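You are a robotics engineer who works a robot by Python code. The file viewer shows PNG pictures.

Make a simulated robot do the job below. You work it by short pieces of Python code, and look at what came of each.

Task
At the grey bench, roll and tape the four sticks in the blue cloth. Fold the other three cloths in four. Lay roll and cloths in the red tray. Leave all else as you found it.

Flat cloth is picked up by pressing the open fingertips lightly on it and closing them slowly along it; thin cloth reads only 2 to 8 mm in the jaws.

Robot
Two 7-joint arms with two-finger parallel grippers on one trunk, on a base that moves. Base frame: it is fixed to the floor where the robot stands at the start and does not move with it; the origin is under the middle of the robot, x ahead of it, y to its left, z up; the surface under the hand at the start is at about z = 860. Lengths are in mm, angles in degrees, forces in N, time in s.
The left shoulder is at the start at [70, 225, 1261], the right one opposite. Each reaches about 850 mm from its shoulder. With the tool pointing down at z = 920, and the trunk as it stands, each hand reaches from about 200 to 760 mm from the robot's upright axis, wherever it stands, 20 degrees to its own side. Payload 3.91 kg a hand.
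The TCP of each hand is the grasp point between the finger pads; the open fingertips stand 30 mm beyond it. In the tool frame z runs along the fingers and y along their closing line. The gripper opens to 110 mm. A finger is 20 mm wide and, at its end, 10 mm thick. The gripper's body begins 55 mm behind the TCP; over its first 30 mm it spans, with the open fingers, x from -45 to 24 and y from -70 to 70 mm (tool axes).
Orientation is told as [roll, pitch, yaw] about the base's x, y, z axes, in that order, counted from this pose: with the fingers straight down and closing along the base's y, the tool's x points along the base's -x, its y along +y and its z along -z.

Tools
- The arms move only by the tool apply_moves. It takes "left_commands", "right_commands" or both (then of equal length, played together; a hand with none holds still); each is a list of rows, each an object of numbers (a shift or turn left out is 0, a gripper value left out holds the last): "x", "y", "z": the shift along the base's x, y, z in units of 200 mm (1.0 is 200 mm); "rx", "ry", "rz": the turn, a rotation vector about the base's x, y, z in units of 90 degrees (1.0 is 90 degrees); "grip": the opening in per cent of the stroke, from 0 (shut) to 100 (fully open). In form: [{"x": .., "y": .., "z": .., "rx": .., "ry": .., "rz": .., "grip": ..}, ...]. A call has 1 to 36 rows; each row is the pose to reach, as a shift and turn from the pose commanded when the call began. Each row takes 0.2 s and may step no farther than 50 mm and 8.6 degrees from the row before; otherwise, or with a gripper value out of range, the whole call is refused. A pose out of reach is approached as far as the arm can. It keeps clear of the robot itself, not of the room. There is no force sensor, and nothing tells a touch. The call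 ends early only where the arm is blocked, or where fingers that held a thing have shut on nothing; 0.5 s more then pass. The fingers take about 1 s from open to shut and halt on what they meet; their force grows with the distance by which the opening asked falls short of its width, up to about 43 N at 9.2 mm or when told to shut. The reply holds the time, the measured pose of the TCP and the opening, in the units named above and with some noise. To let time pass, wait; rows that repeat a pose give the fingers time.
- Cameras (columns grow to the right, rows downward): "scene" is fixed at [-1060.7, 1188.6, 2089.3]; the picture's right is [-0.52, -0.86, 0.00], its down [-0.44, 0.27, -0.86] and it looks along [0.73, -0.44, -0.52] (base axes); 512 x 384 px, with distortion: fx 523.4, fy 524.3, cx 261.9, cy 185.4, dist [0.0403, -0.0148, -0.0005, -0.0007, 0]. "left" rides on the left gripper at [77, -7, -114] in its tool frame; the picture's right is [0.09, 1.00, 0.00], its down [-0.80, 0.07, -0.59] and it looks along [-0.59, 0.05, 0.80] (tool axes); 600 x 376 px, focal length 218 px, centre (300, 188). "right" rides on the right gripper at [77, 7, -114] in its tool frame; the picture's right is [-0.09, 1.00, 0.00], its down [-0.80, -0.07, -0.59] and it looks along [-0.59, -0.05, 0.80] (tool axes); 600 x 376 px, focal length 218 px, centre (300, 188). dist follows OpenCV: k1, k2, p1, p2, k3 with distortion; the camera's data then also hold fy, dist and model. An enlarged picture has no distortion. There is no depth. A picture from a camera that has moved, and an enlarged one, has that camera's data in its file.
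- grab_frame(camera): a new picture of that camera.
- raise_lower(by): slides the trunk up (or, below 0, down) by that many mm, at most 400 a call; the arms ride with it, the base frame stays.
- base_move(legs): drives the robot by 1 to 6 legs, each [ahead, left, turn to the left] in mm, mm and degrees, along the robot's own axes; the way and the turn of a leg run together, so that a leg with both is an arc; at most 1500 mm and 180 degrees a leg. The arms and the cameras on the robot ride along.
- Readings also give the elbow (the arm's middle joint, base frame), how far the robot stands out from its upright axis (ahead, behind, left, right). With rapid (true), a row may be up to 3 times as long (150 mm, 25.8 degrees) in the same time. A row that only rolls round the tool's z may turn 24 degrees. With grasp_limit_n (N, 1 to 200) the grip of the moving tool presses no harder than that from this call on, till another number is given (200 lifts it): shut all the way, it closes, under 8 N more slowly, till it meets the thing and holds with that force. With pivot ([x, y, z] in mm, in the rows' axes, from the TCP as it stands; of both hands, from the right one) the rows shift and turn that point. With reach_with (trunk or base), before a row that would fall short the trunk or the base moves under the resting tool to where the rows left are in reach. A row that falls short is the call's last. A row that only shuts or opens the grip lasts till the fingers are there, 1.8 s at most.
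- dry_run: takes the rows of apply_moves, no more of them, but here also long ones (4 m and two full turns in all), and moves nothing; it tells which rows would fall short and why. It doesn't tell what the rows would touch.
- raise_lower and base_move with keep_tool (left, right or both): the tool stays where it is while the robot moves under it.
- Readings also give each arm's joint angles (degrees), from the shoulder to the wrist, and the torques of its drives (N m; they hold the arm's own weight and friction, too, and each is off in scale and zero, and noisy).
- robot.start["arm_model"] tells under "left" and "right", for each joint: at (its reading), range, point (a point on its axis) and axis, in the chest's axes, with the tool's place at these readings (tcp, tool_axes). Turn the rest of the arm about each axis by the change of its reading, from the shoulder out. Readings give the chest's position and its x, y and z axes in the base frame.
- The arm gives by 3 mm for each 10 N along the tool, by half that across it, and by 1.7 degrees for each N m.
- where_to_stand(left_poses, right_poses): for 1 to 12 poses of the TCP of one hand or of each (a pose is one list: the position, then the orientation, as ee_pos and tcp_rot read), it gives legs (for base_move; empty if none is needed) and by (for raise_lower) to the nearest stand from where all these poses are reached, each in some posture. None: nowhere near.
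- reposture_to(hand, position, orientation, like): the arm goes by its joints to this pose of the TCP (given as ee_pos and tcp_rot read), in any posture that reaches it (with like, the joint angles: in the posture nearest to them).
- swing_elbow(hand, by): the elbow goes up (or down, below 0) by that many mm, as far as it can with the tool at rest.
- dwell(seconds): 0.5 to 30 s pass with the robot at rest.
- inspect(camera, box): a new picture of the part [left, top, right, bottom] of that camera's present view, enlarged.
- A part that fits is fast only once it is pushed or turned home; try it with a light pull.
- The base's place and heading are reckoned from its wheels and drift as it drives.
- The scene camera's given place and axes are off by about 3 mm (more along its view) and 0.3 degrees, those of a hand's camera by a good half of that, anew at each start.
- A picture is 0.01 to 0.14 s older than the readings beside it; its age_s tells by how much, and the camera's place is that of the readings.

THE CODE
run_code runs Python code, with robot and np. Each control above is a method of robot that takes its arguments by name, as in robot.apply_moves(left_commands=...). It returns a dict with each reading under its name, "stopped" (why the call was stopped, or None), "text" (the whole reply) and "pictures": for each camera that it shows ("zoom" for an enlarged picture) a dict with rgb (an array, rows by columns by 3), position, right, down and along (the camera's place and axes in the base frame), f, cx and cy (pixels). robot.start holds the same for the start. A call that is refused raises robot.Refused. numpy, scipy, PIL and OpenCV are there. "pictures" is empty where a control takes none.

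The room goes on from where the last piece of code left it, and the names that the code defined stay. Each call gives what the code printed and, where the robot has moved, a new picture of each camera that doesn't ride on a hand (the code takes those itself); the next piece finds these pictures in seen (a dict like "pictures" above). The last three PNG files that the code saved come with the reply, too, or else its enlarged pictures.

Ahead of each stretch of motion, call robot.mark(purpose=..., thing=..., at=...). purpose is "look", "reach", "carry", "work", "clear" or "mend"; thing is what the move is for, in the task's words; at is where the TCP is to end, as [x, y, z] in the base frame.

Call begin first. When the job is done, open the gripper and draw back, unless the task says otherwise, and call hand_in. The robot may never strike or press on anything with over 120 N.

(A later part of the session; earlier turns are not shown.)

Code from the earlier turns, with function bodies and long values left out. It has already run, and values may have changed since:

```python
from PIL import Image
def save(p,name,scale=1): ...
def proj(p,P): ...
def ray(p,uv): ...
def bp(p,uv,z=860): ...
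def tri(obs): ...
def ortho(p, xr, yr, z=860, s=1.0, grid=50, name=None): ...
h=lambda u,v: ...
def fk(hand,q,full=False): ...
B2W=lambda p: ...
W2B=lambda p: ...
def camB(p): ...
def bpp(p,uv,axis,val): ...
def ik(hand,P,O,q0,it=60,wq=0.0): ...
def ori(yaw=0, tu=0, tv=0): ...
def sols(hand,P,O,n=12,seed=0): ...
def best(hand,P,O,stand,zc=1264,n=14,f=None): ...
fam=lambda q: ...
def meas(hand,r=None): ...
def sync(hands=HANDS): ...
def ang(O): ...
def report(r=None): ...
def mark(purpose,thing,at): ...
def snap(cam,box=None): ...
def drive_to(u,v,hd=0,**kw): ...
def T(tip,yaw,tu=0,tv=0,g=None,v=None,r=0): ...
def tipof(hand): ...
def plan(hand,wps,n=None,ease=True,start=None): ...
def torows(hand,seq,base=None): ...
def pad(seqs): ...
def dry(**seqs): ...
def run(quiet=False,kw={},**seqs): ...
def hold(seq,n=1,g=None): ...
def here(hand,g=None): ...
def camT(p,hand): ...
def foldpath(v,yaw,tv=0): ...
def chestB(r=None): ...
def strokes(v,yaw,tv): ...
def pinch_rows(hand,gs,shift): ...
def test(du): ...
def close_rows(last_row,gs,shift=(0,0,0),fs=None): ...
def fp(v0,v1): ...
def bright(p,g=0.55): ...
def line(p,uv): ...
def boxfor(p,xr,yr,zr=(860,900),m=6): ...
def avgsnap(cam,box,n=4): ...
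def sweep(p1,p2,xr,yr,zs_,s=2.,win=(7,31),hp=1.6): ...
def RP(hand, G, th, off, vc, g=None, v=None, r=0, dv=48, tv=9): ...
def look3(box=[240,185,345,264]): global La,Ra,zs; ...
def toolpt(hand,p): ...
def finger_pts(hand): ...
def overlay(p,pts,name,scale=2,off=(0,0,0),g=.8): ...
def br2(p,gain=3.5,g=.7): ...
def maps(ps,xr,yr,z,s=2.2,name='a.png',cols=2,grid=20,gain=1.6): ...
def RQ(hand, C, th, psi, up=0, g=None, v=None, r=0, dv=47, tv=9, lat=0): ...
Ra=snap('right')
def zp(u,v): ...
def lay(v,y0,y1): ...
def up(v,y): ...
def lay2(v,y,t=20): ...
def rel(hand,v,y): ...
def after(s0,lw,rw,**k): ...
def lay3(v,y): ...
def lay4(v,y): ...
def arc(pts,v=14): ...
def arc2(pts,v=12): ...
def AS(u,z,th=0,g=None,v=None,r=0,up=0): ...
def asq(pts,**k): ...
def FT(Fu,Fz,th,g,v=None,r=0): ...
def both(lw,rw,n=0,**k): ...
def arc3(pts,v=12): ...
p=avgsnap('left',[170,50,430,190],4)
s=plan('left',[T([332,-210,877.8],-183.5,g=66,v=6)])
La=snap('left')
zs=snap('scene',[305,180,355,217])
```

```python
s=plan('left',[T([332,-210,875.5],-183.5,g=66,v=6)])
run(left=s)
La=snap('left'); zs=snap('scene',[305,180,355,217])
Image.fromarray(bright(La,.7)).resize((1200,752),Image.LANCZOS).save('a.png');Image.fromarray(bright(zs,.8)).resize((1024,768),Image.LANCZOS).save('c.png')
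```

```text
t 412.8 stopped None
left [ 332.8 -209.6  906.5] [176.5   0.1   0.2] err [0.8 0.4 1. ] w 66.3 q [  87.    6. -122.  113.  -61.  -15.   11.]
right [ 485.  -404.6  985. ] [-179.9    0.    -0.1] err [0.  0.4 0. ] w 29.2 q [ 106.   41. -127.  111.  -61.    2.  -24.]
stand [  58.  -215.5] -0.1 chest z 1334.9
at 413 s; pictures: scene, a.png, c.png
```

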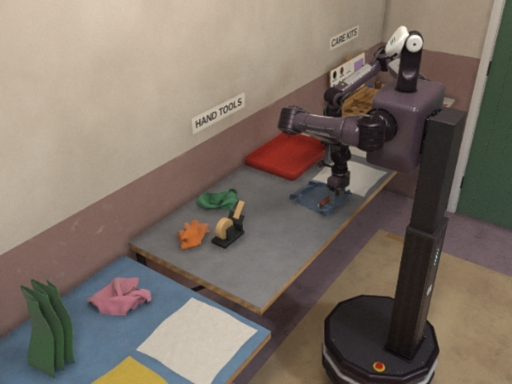

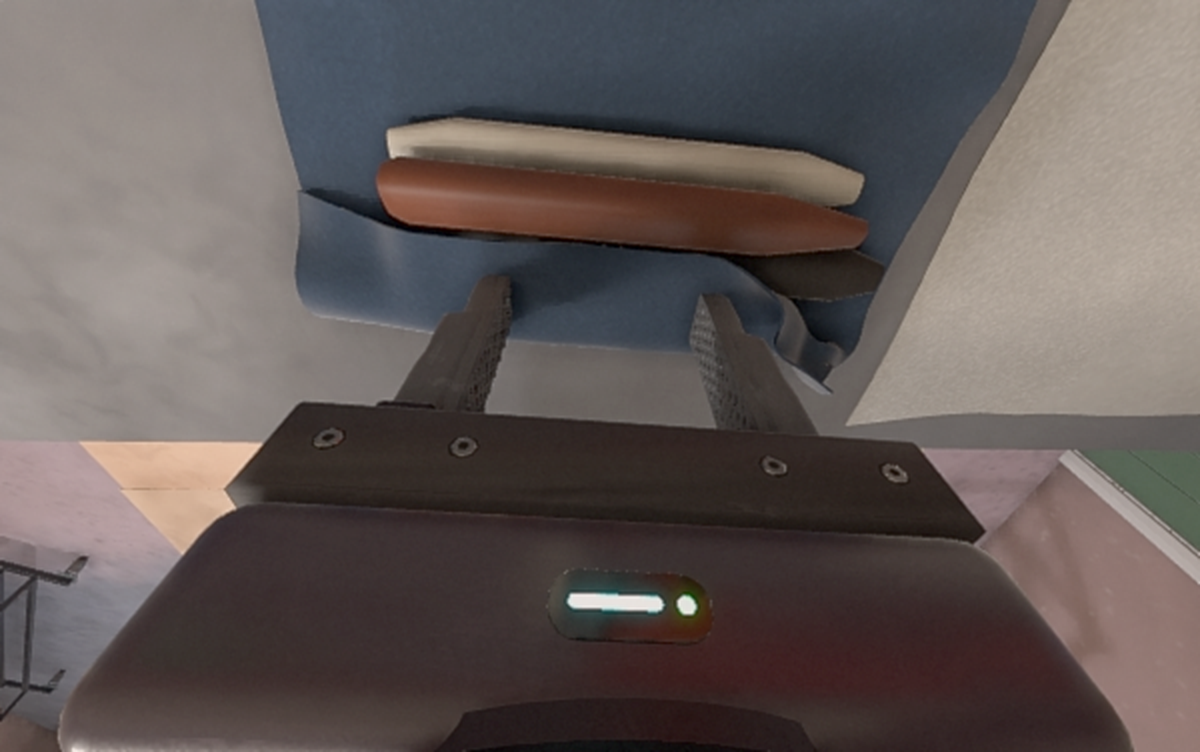

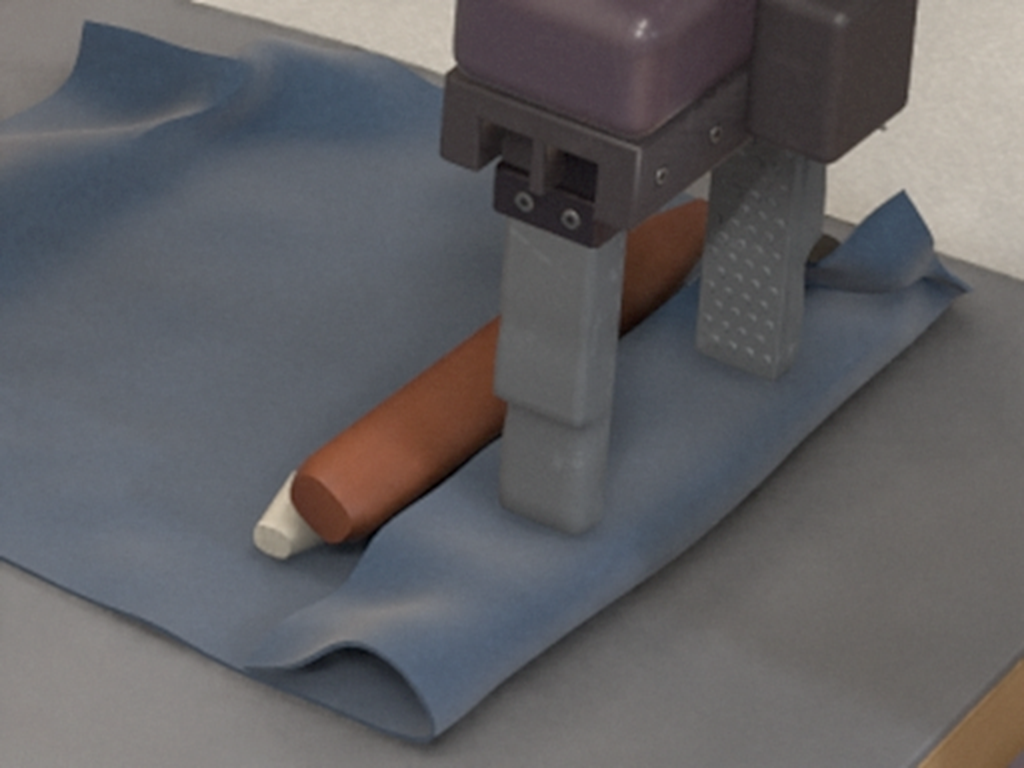

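```python
mark('reach','near flap of the blue cloth',[332,-210,905])
s=plan('left',[T([332,-210,874.9],-183.5,g=66,v=6)])
s=s+close_rows(s[-1],[58,50,42,34,26,19,13,0],shift=(0,0,0))
run(left=s)
La=snap('left'); zs=snap('scene',[305,180,355,217])
Image.fromarray(bright(La,.7)).resize((1200,752),Image.LANCZOS).save('a.png');Image.fromarray(bright(zs,.8)).resize((1024,768),Image.LANCZOS).save('c.png')
```

```text
t 419.0 stopped None
left [ 332.3 -209.9  906.6] [176.7   0.3   0.1] err [0.3 0.1 1.7] w 2.9 q [  87.    6. -122.  113.  -61.  -15.   11.]
right [ 485.  -404.7  984.9] [-179.9    0.    -0.1] err [-0.   0.3 -0.1] w 29.2 q [ 106.   41. -127.  111.  -61.    2.  -24.]
stand [  58.  -215.5] -0.1 chest z 1334.9
at 419 s; pictures: scene, a.png, c.png
```

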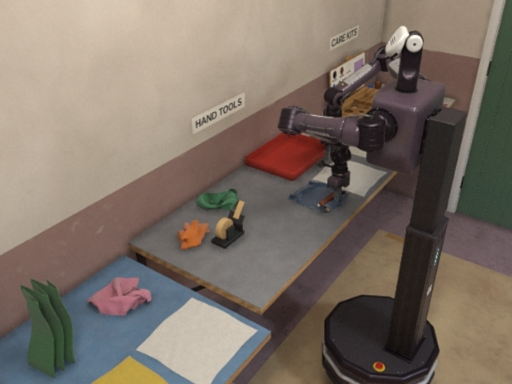

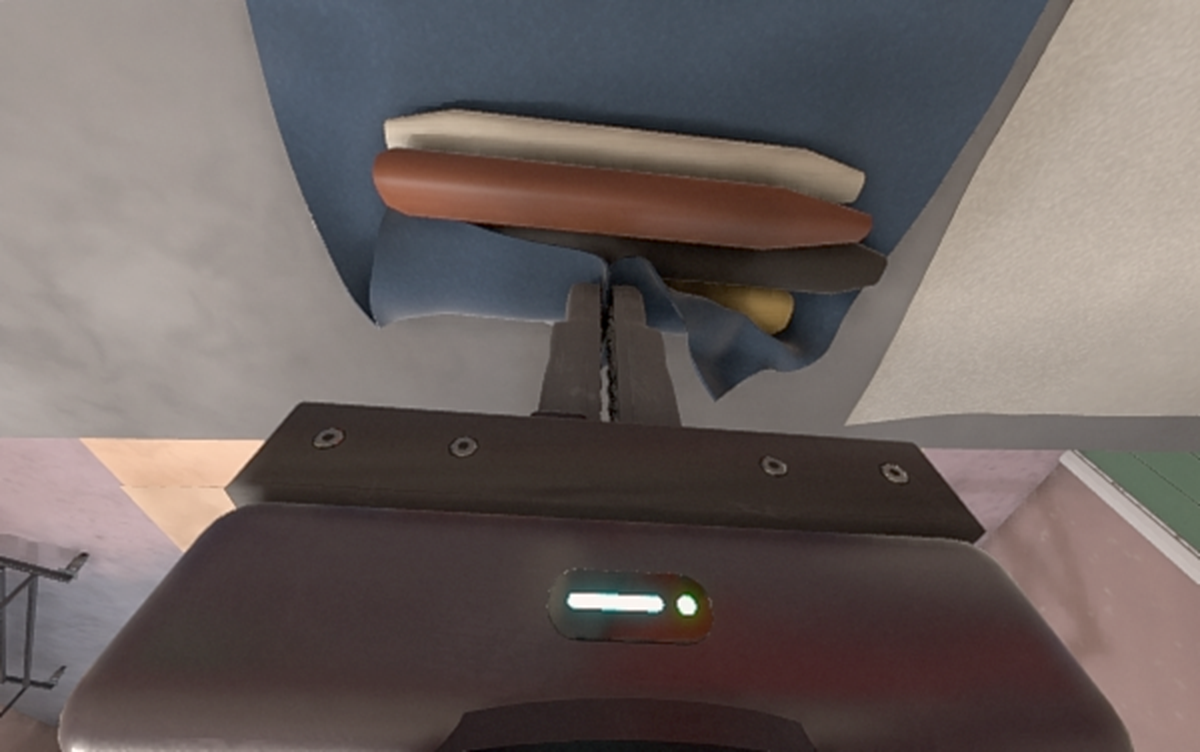

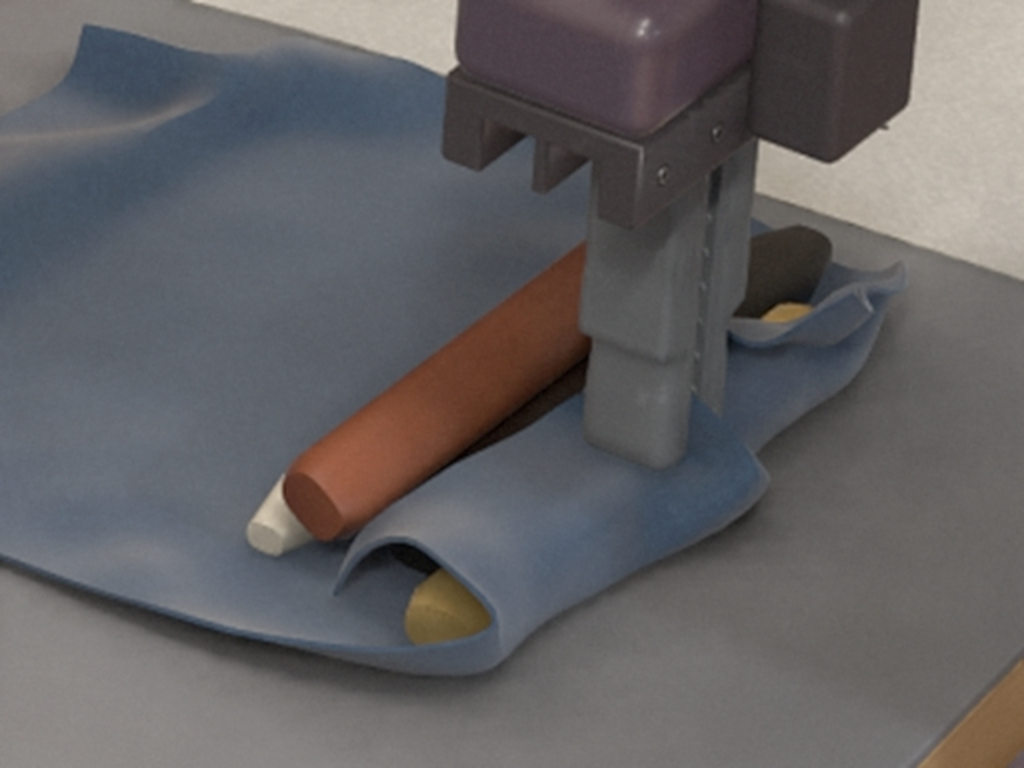

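```python
mark('work','near flap of the blue cloth over the sticks',[350,-212,938])
s=plan('left',[T([335,-210,888],-183.5,v=7,r=6),T([350,-212,908],-183.5,v=7)])
run(left=s)
look3([305,175,360,216])
```

```text
t 420.8 stopped None
left [ 351.2 -211.6  938.1] [176.7   0.4  -0. ] err [1.2 0.4 0.1] w 2.9 q [  91.    8. -118.  114.  -64.  -10.   10.]
right [ 485.2 -404.7  984.9] [-179.9    0.    -0.1] err [ 0.2  0.3 -0.1] w 29.2 q [ 106.   41. -127.  111.  -61.    2.  -24.]
stand [  58.  -215.5] -0.1 chest z 1334.8
at 421 s; pictures: scene, a.png, b.png, c.png
```

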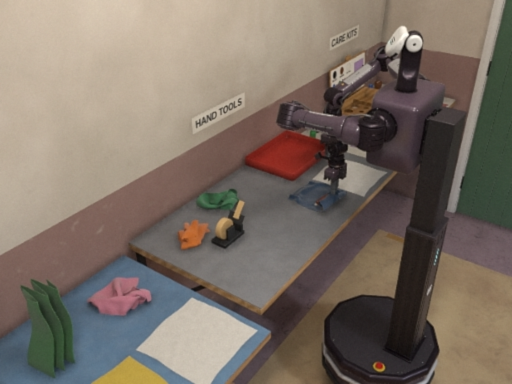

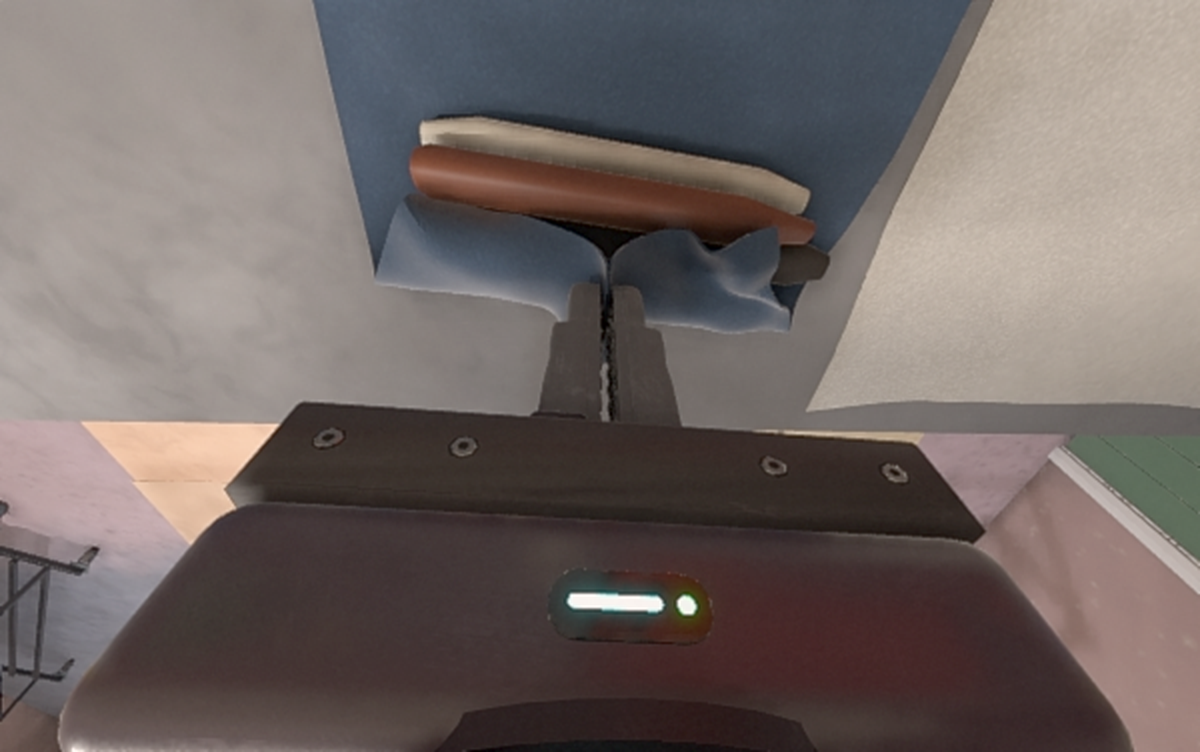

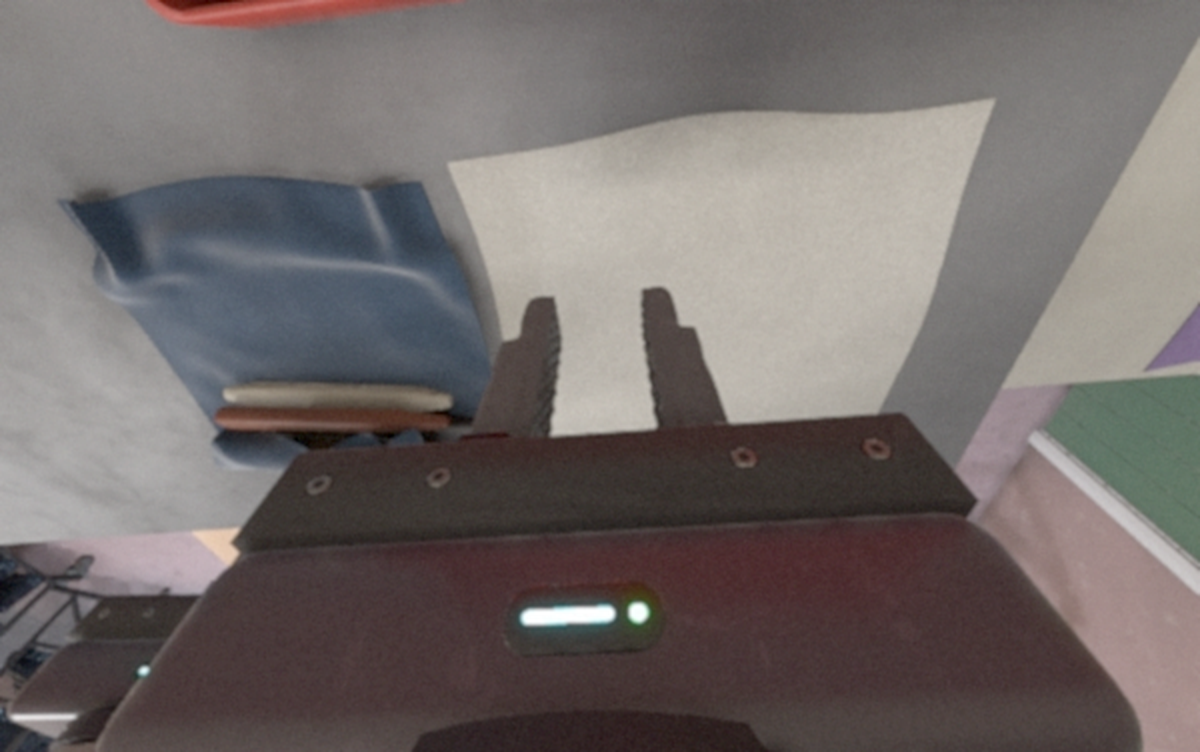

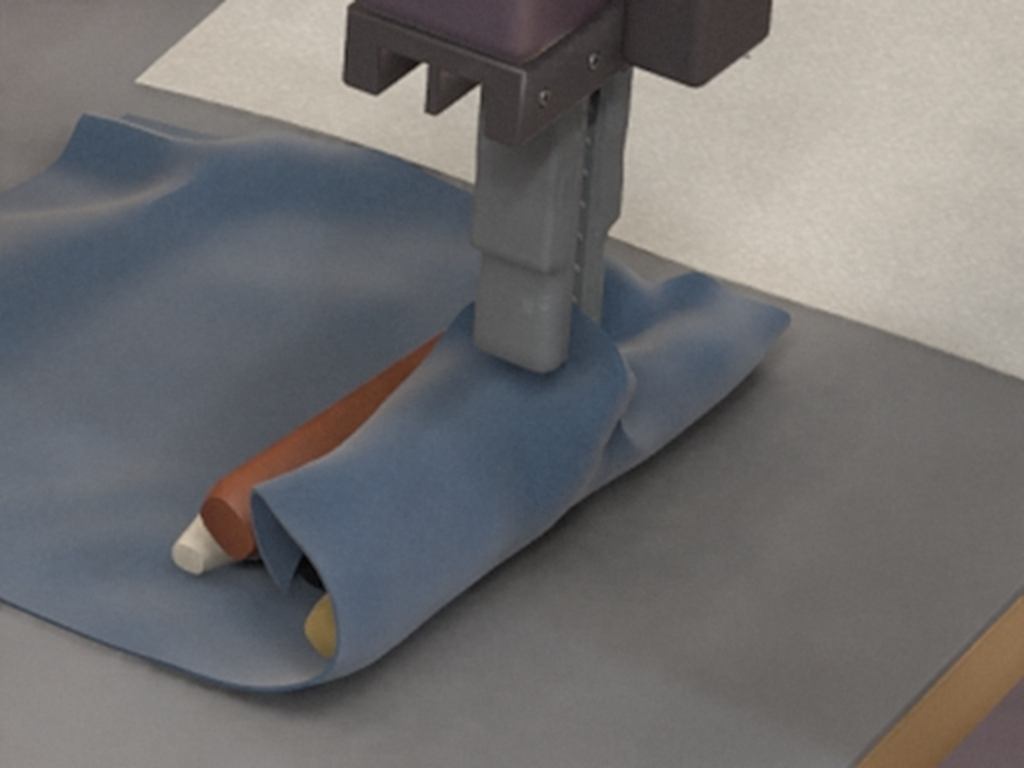

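```python
mark('work','near flap of the blue cloth over the sticks',[366,-208,955])
s=plan('left',[T([366,-208,925],-170,v=7)],n=4)
run(left=s)
look3([305,175,360,216])
```

```text
t 422.1 stopped None
left [ 366.5 -207.8  954.9] [-170.     0.    -0.1] err [ 0.5  0.2 -0.1] w 2.9 q [  92.   10. -116.  114.  -66.   -8.   22.]
right [ 485.2 -404.4  984.8] [-179.9    0.    -0.1] err [ 0.2  0.6 -0.2] w 29.2 q [ 105.   41. -127.  111.  -61.    2.  -24.]
stand [  58.  -215.5] -0.1 chest z 1335.9
at 422 s; pictures: scene, a.png, b.png, c.png
```

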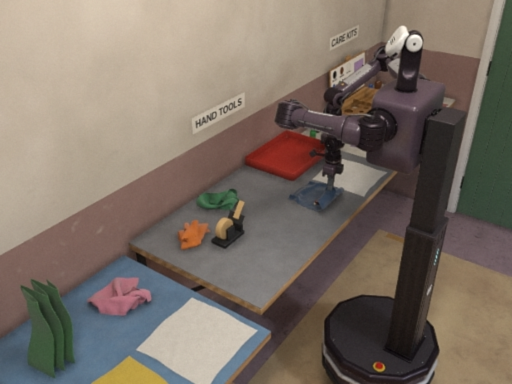

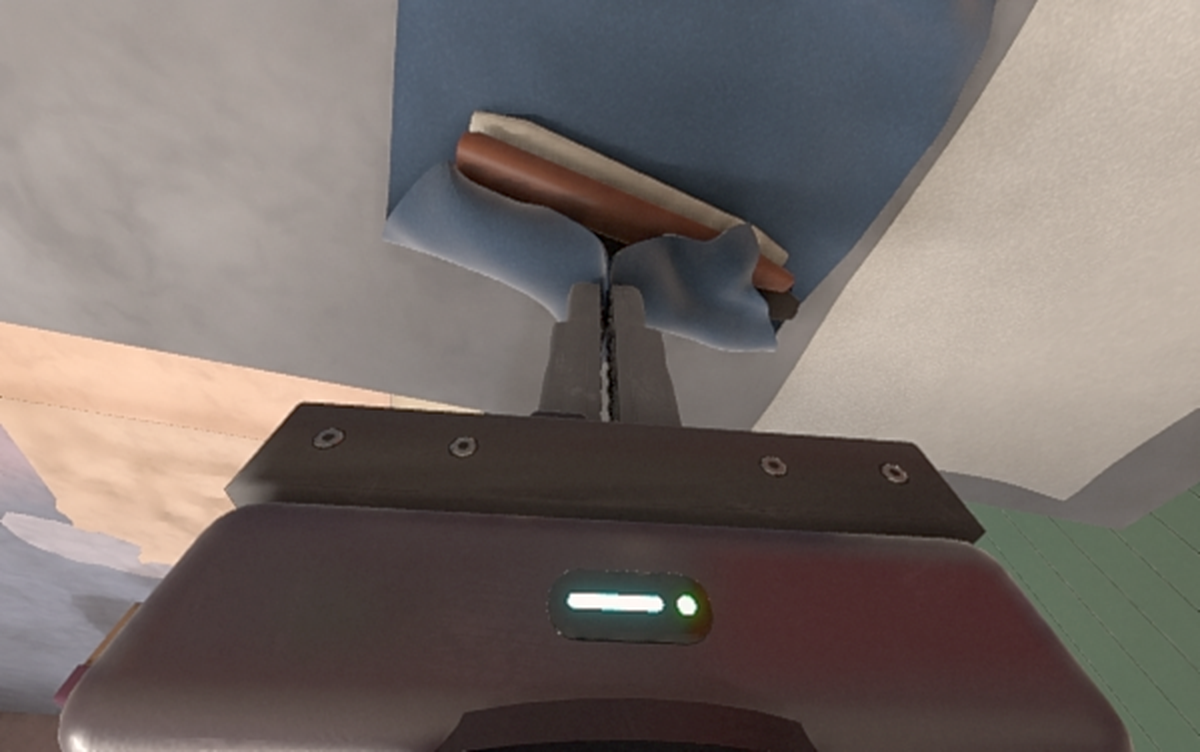

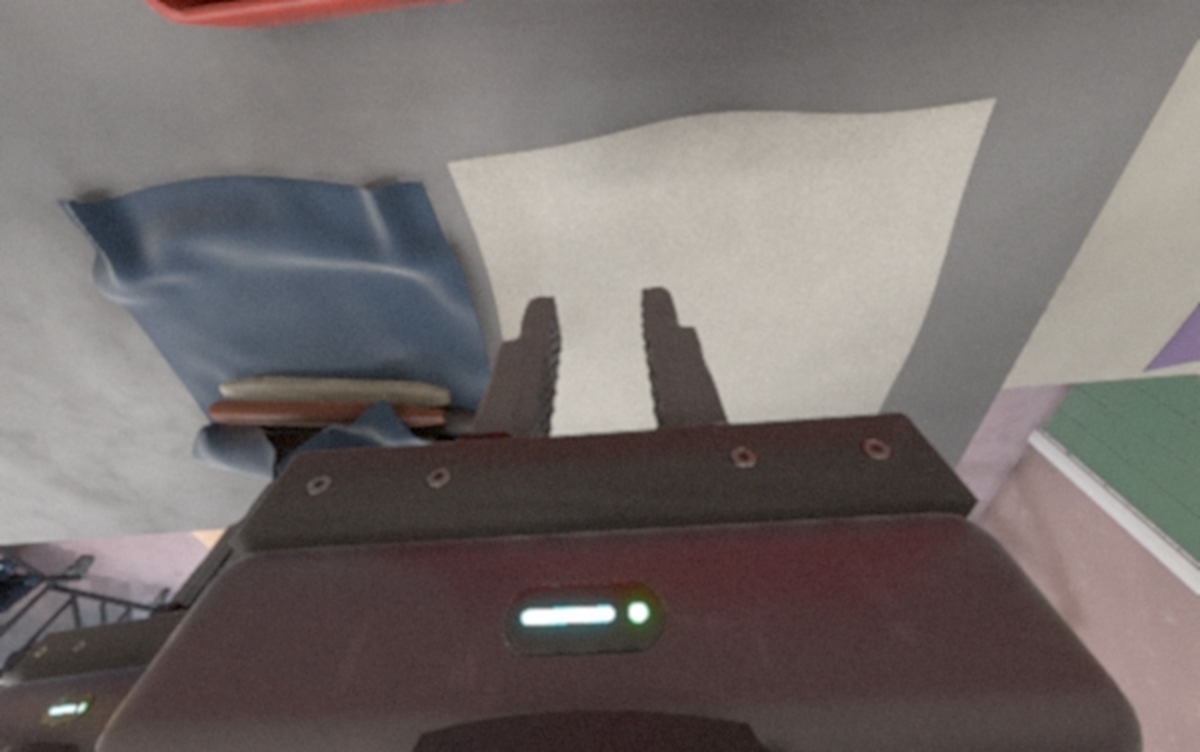

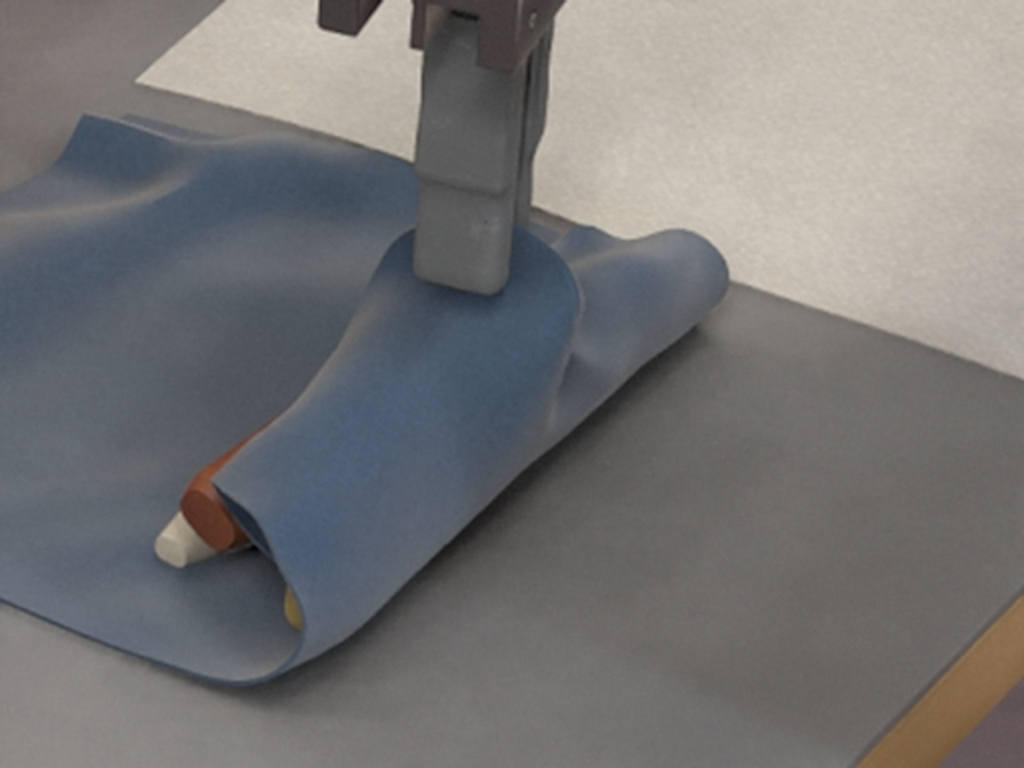

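```python
p=avgsnap('left',[180,40,420,190],4)
Image.fromarray(br2(p,2.2,.65)).resize((1200,int(1200*p['rgb'].shape[0]/p['rgb'].shape[1])),Image.LANCZOS).save('a.png')
maps([La,Ra],[310,450],[-350,-80],z=878,s=3.6,name='b.png',cols=1,grid=20,gain=1.9)
q=avgsnap('right',[85,170,255,250],4)
Image.fromarray(br2(q,2.2,.65)).resize((1200,int(1200*q['rgb'].shape[0]/q['rgb'].shape[1])),Image.LANCZOS).save('c.png')
```

```text
at 422 s; pictures: a.png, b.png, c.png
```

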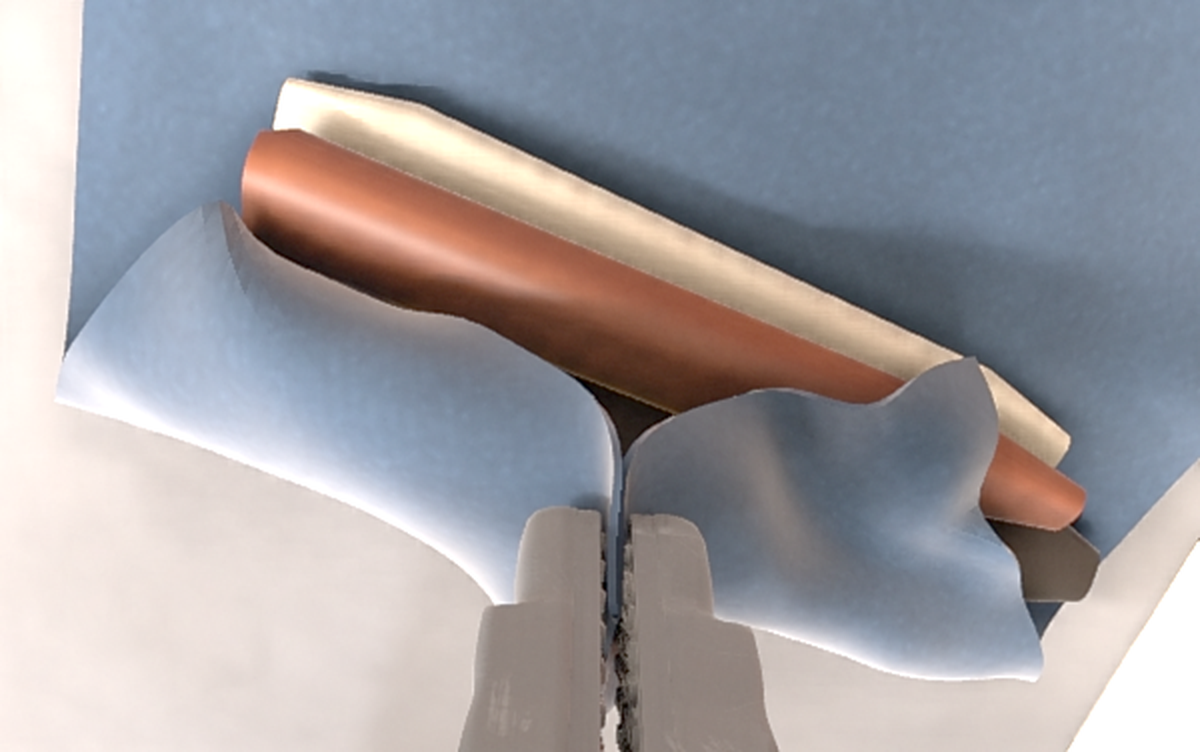

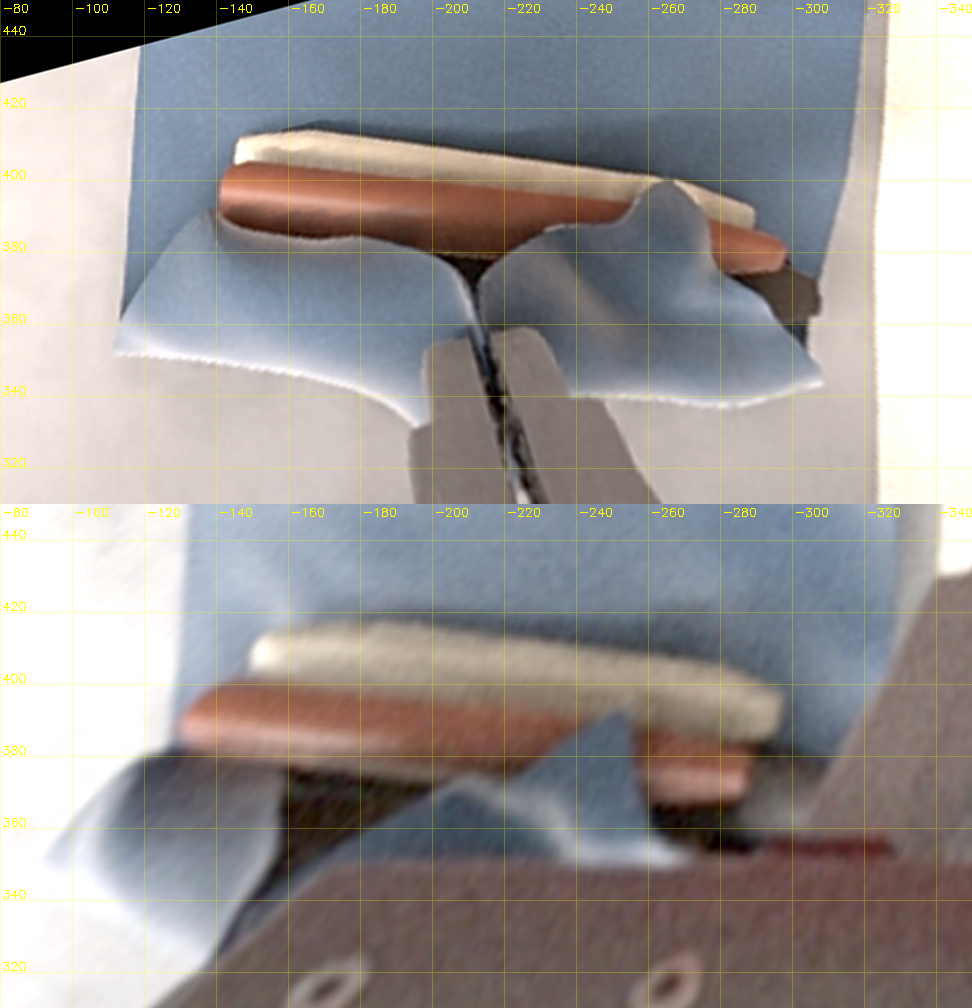

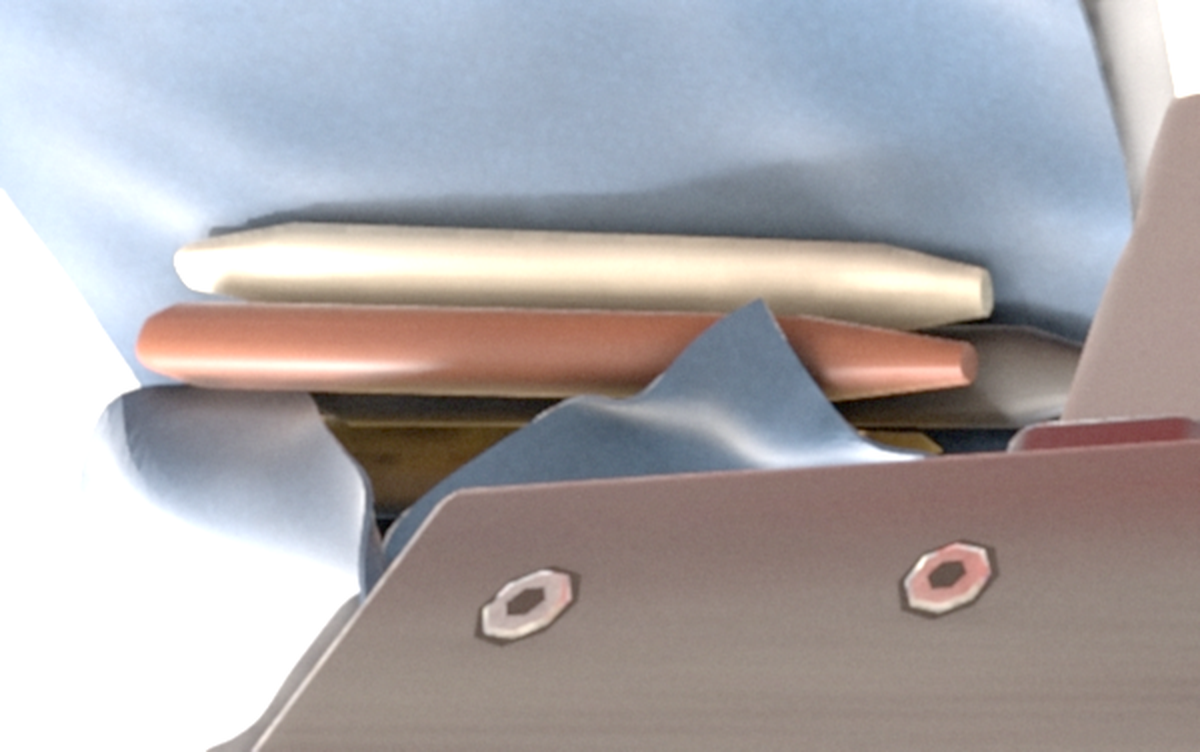

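```python
mark('work','near flap of the blue cloth over the sticks',[408,-209,945])
s=plan('left',[T([388,-208,923],-173,v=9,r=10),T([408,-209,915],-177,v=9)])
run(left=s)
look3([298,175,353,216])
```

```text
t 423.7 stopped None
left [ 408.9 -208.6  944.8] [-176.7    0.2    0. ] err [ 0.9  0.4 -0.2] w 2.9 q [  92.   10. -117.  106.  -63.   -5.    8.]
right [ 485.2 -404.4  984.9] [-179.9    0.    -0.1] err [ 0.2  0.6 -0.1] w 29.2 q [ 106.   41. -127.  111.  -61.    2.  -24.]
stand [  58.  -215.5] -0.1 chest z 1335.9
at 424 s; pictures: scene, a.png, b.png, c.png
```

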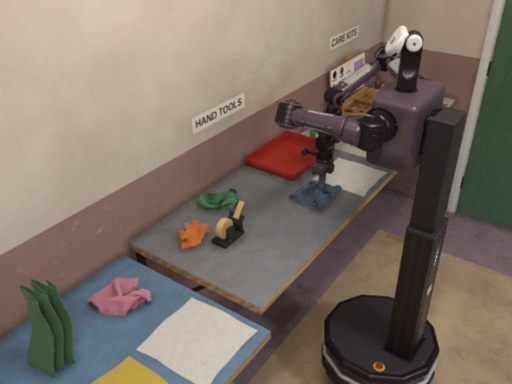

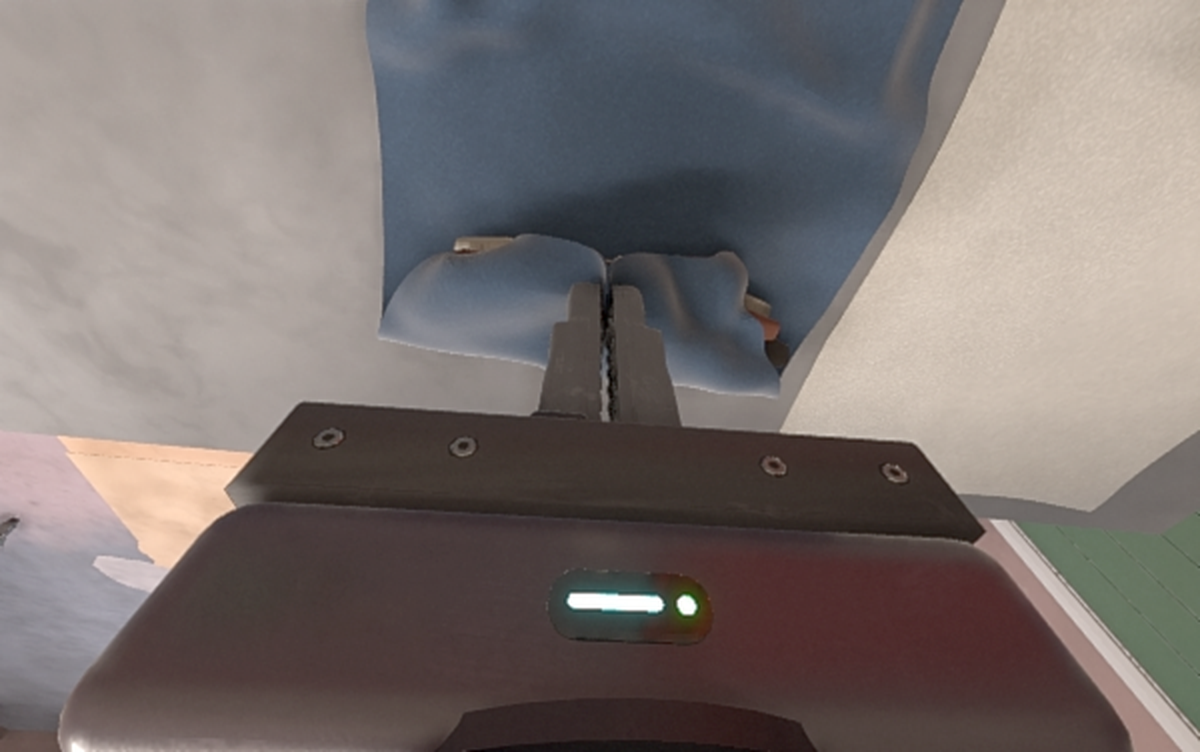

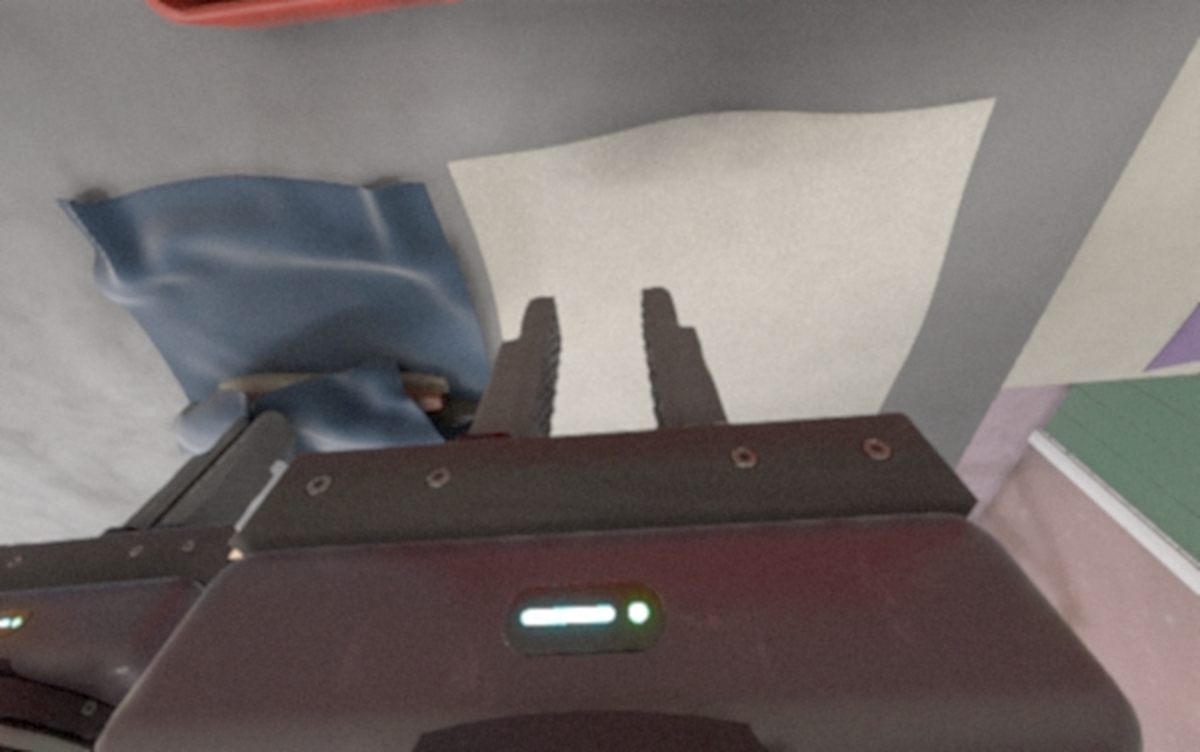

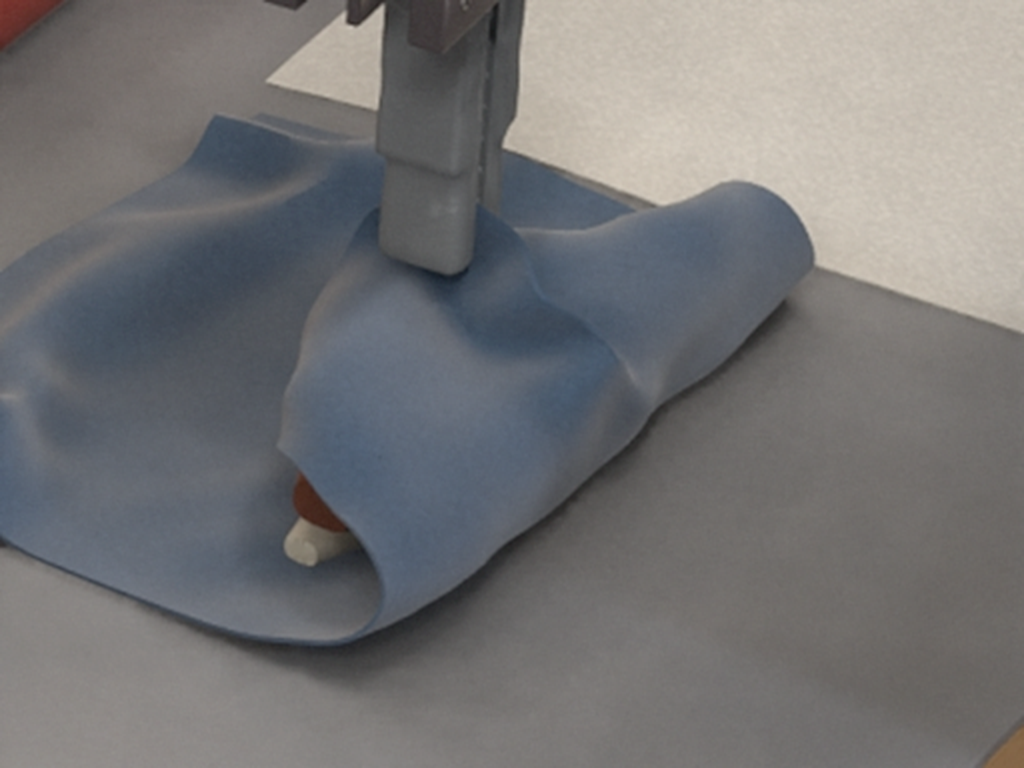

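```python
mark('work','near flap of the blue cloth round the sticks',[437,-210,907])
s=plan('left',[T([420,-209,903],-180,15,v=8,r=6),T([421,-210,892],-183,30,v=8,r=6),T([417,-210,885],-185,42,v=6)])
r=dry(left=s)
if 'every row' in r['text']:
    run(left=s)
    look3([298,175,353,216])
```

```text
8 rows: every row is in reach
t 425.9 stopped None
left [ 440.4 -210.   910.7] [175.1  42.3  -0. ] err [ 3.4 -0.   3.4] w 2.9 q [  82.  -10. -133.   52.  -74.   56.  -38.]
right [ 484.9 -404.8  984.9] [-179.9    0.    -0.1] err [-0.1  0.2 -0.1] w 29.2 q [ 105.   41. -127.  111.  -61.    2.  -24.]
stand [  58.1 -215.5] -0.1 chest z 1336.1
at 426 s; pictures: scene, a.png, b.png, c.png
```

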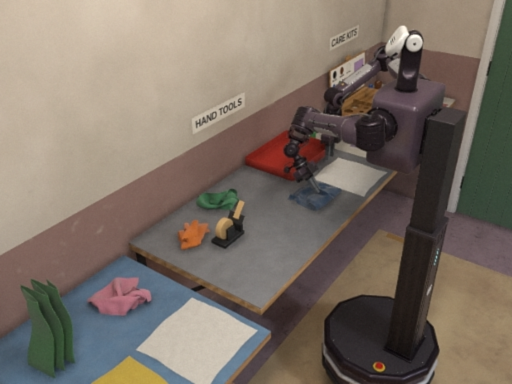

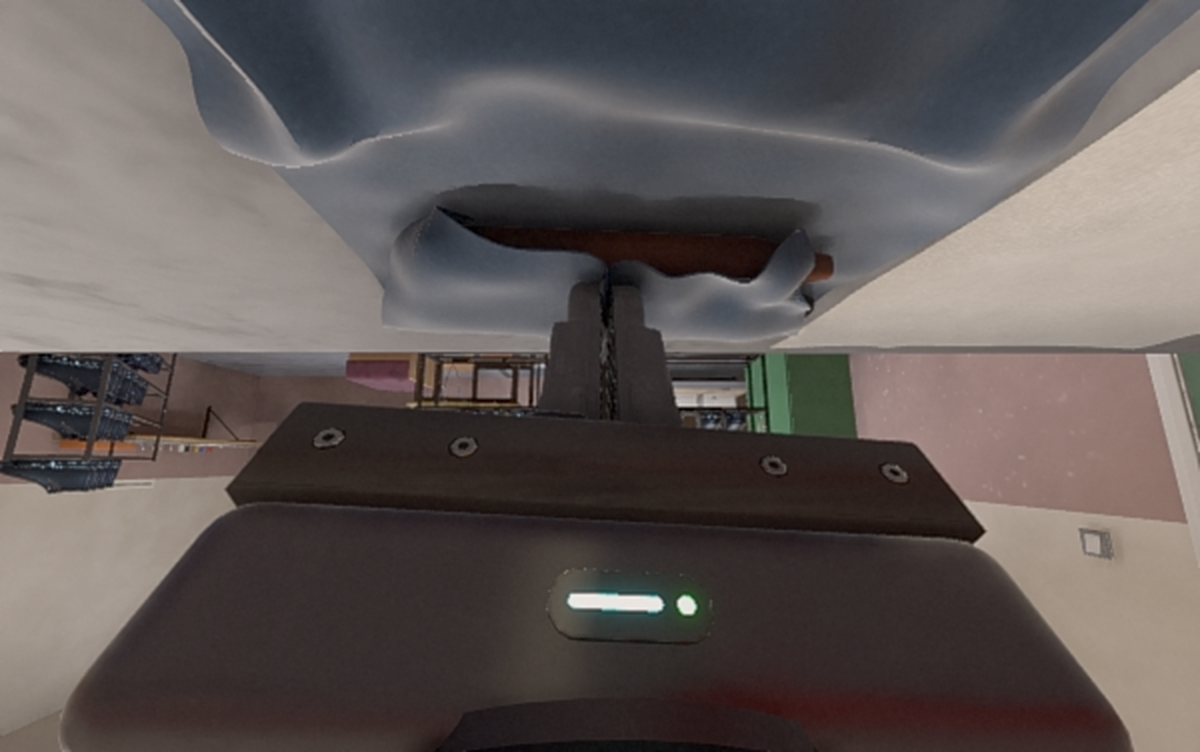

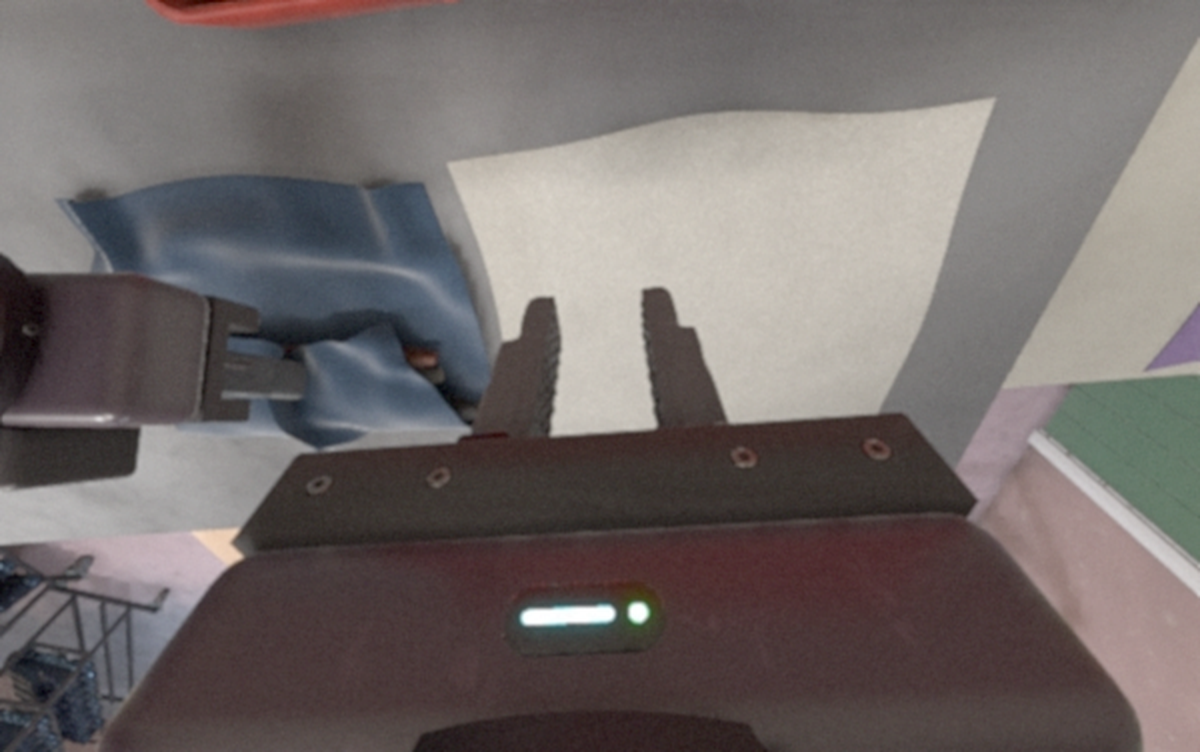

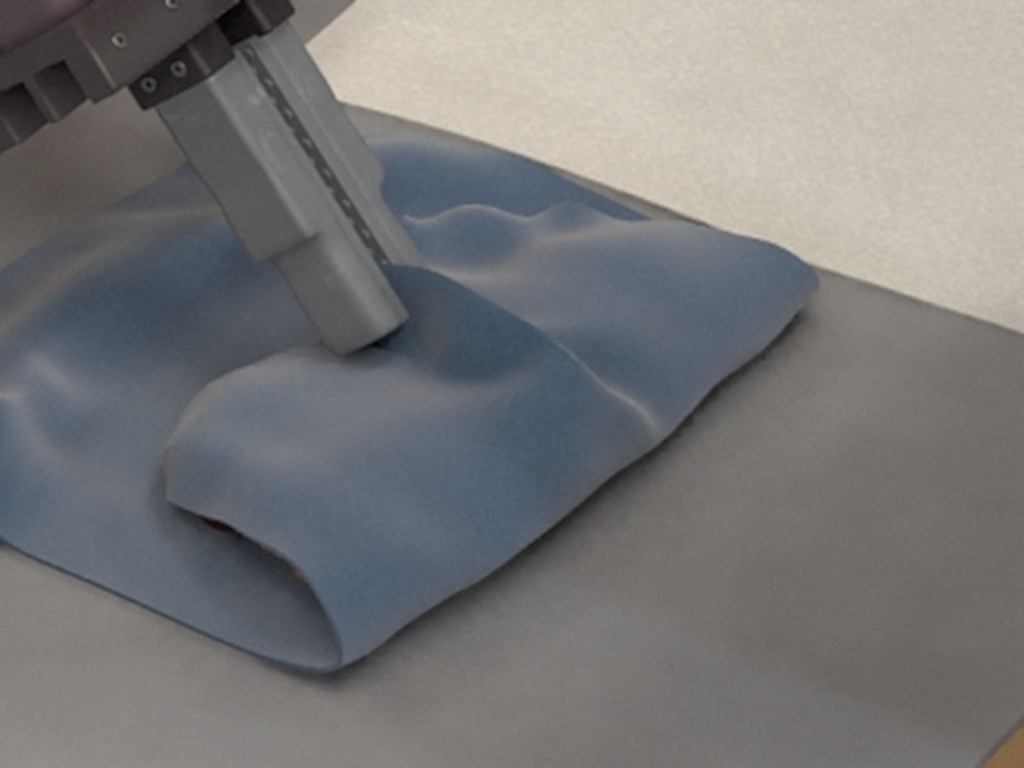

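```python
p=avgsnap('left',[180,75,430,185],4)
Image.fromarray(br2(p,3.2,.6)).resize((1400,int(1400*p['rgb'].shape[0]/p['rgb'].shape[1])),Image.LANCZOS).save('a.png')
q=avgsnap('right',[110,140,260,235],4)
Image.fromarray(br2(q,2.6,.65)).resize((1200,int(1200*q['rgb'].shape[0]/q['rgb'].shape[1])),Image.LANCZOS).save('c.png')
maps([Ra],[330,540],[-350,-80],z=872,s=3.6,name='b.png',cols=1,grid=20,gain=2.2)
print(tri([(La,h(831,266)),(Ra,h(435,358))]))
print(La['position'])
for uv in [(520,232),(610,236),(700,240),(790,244)]: print(bp(La,h(*uv),863))
```

```text
(array([ 420.1, -295.8,  872.3]), [array([-2.3,  2.6]), array([ 0.9, -1.6])])
[ 574.  -209.9  943.8]
[ 431.4 -181.5  863. ]
[ 428.9 -213.6  863. ]
[ 426.2 -246.9  863. ]
[ 423.4 -281.3  863. ]
at 426 s; pictures: a.png, c.png, b.png
```

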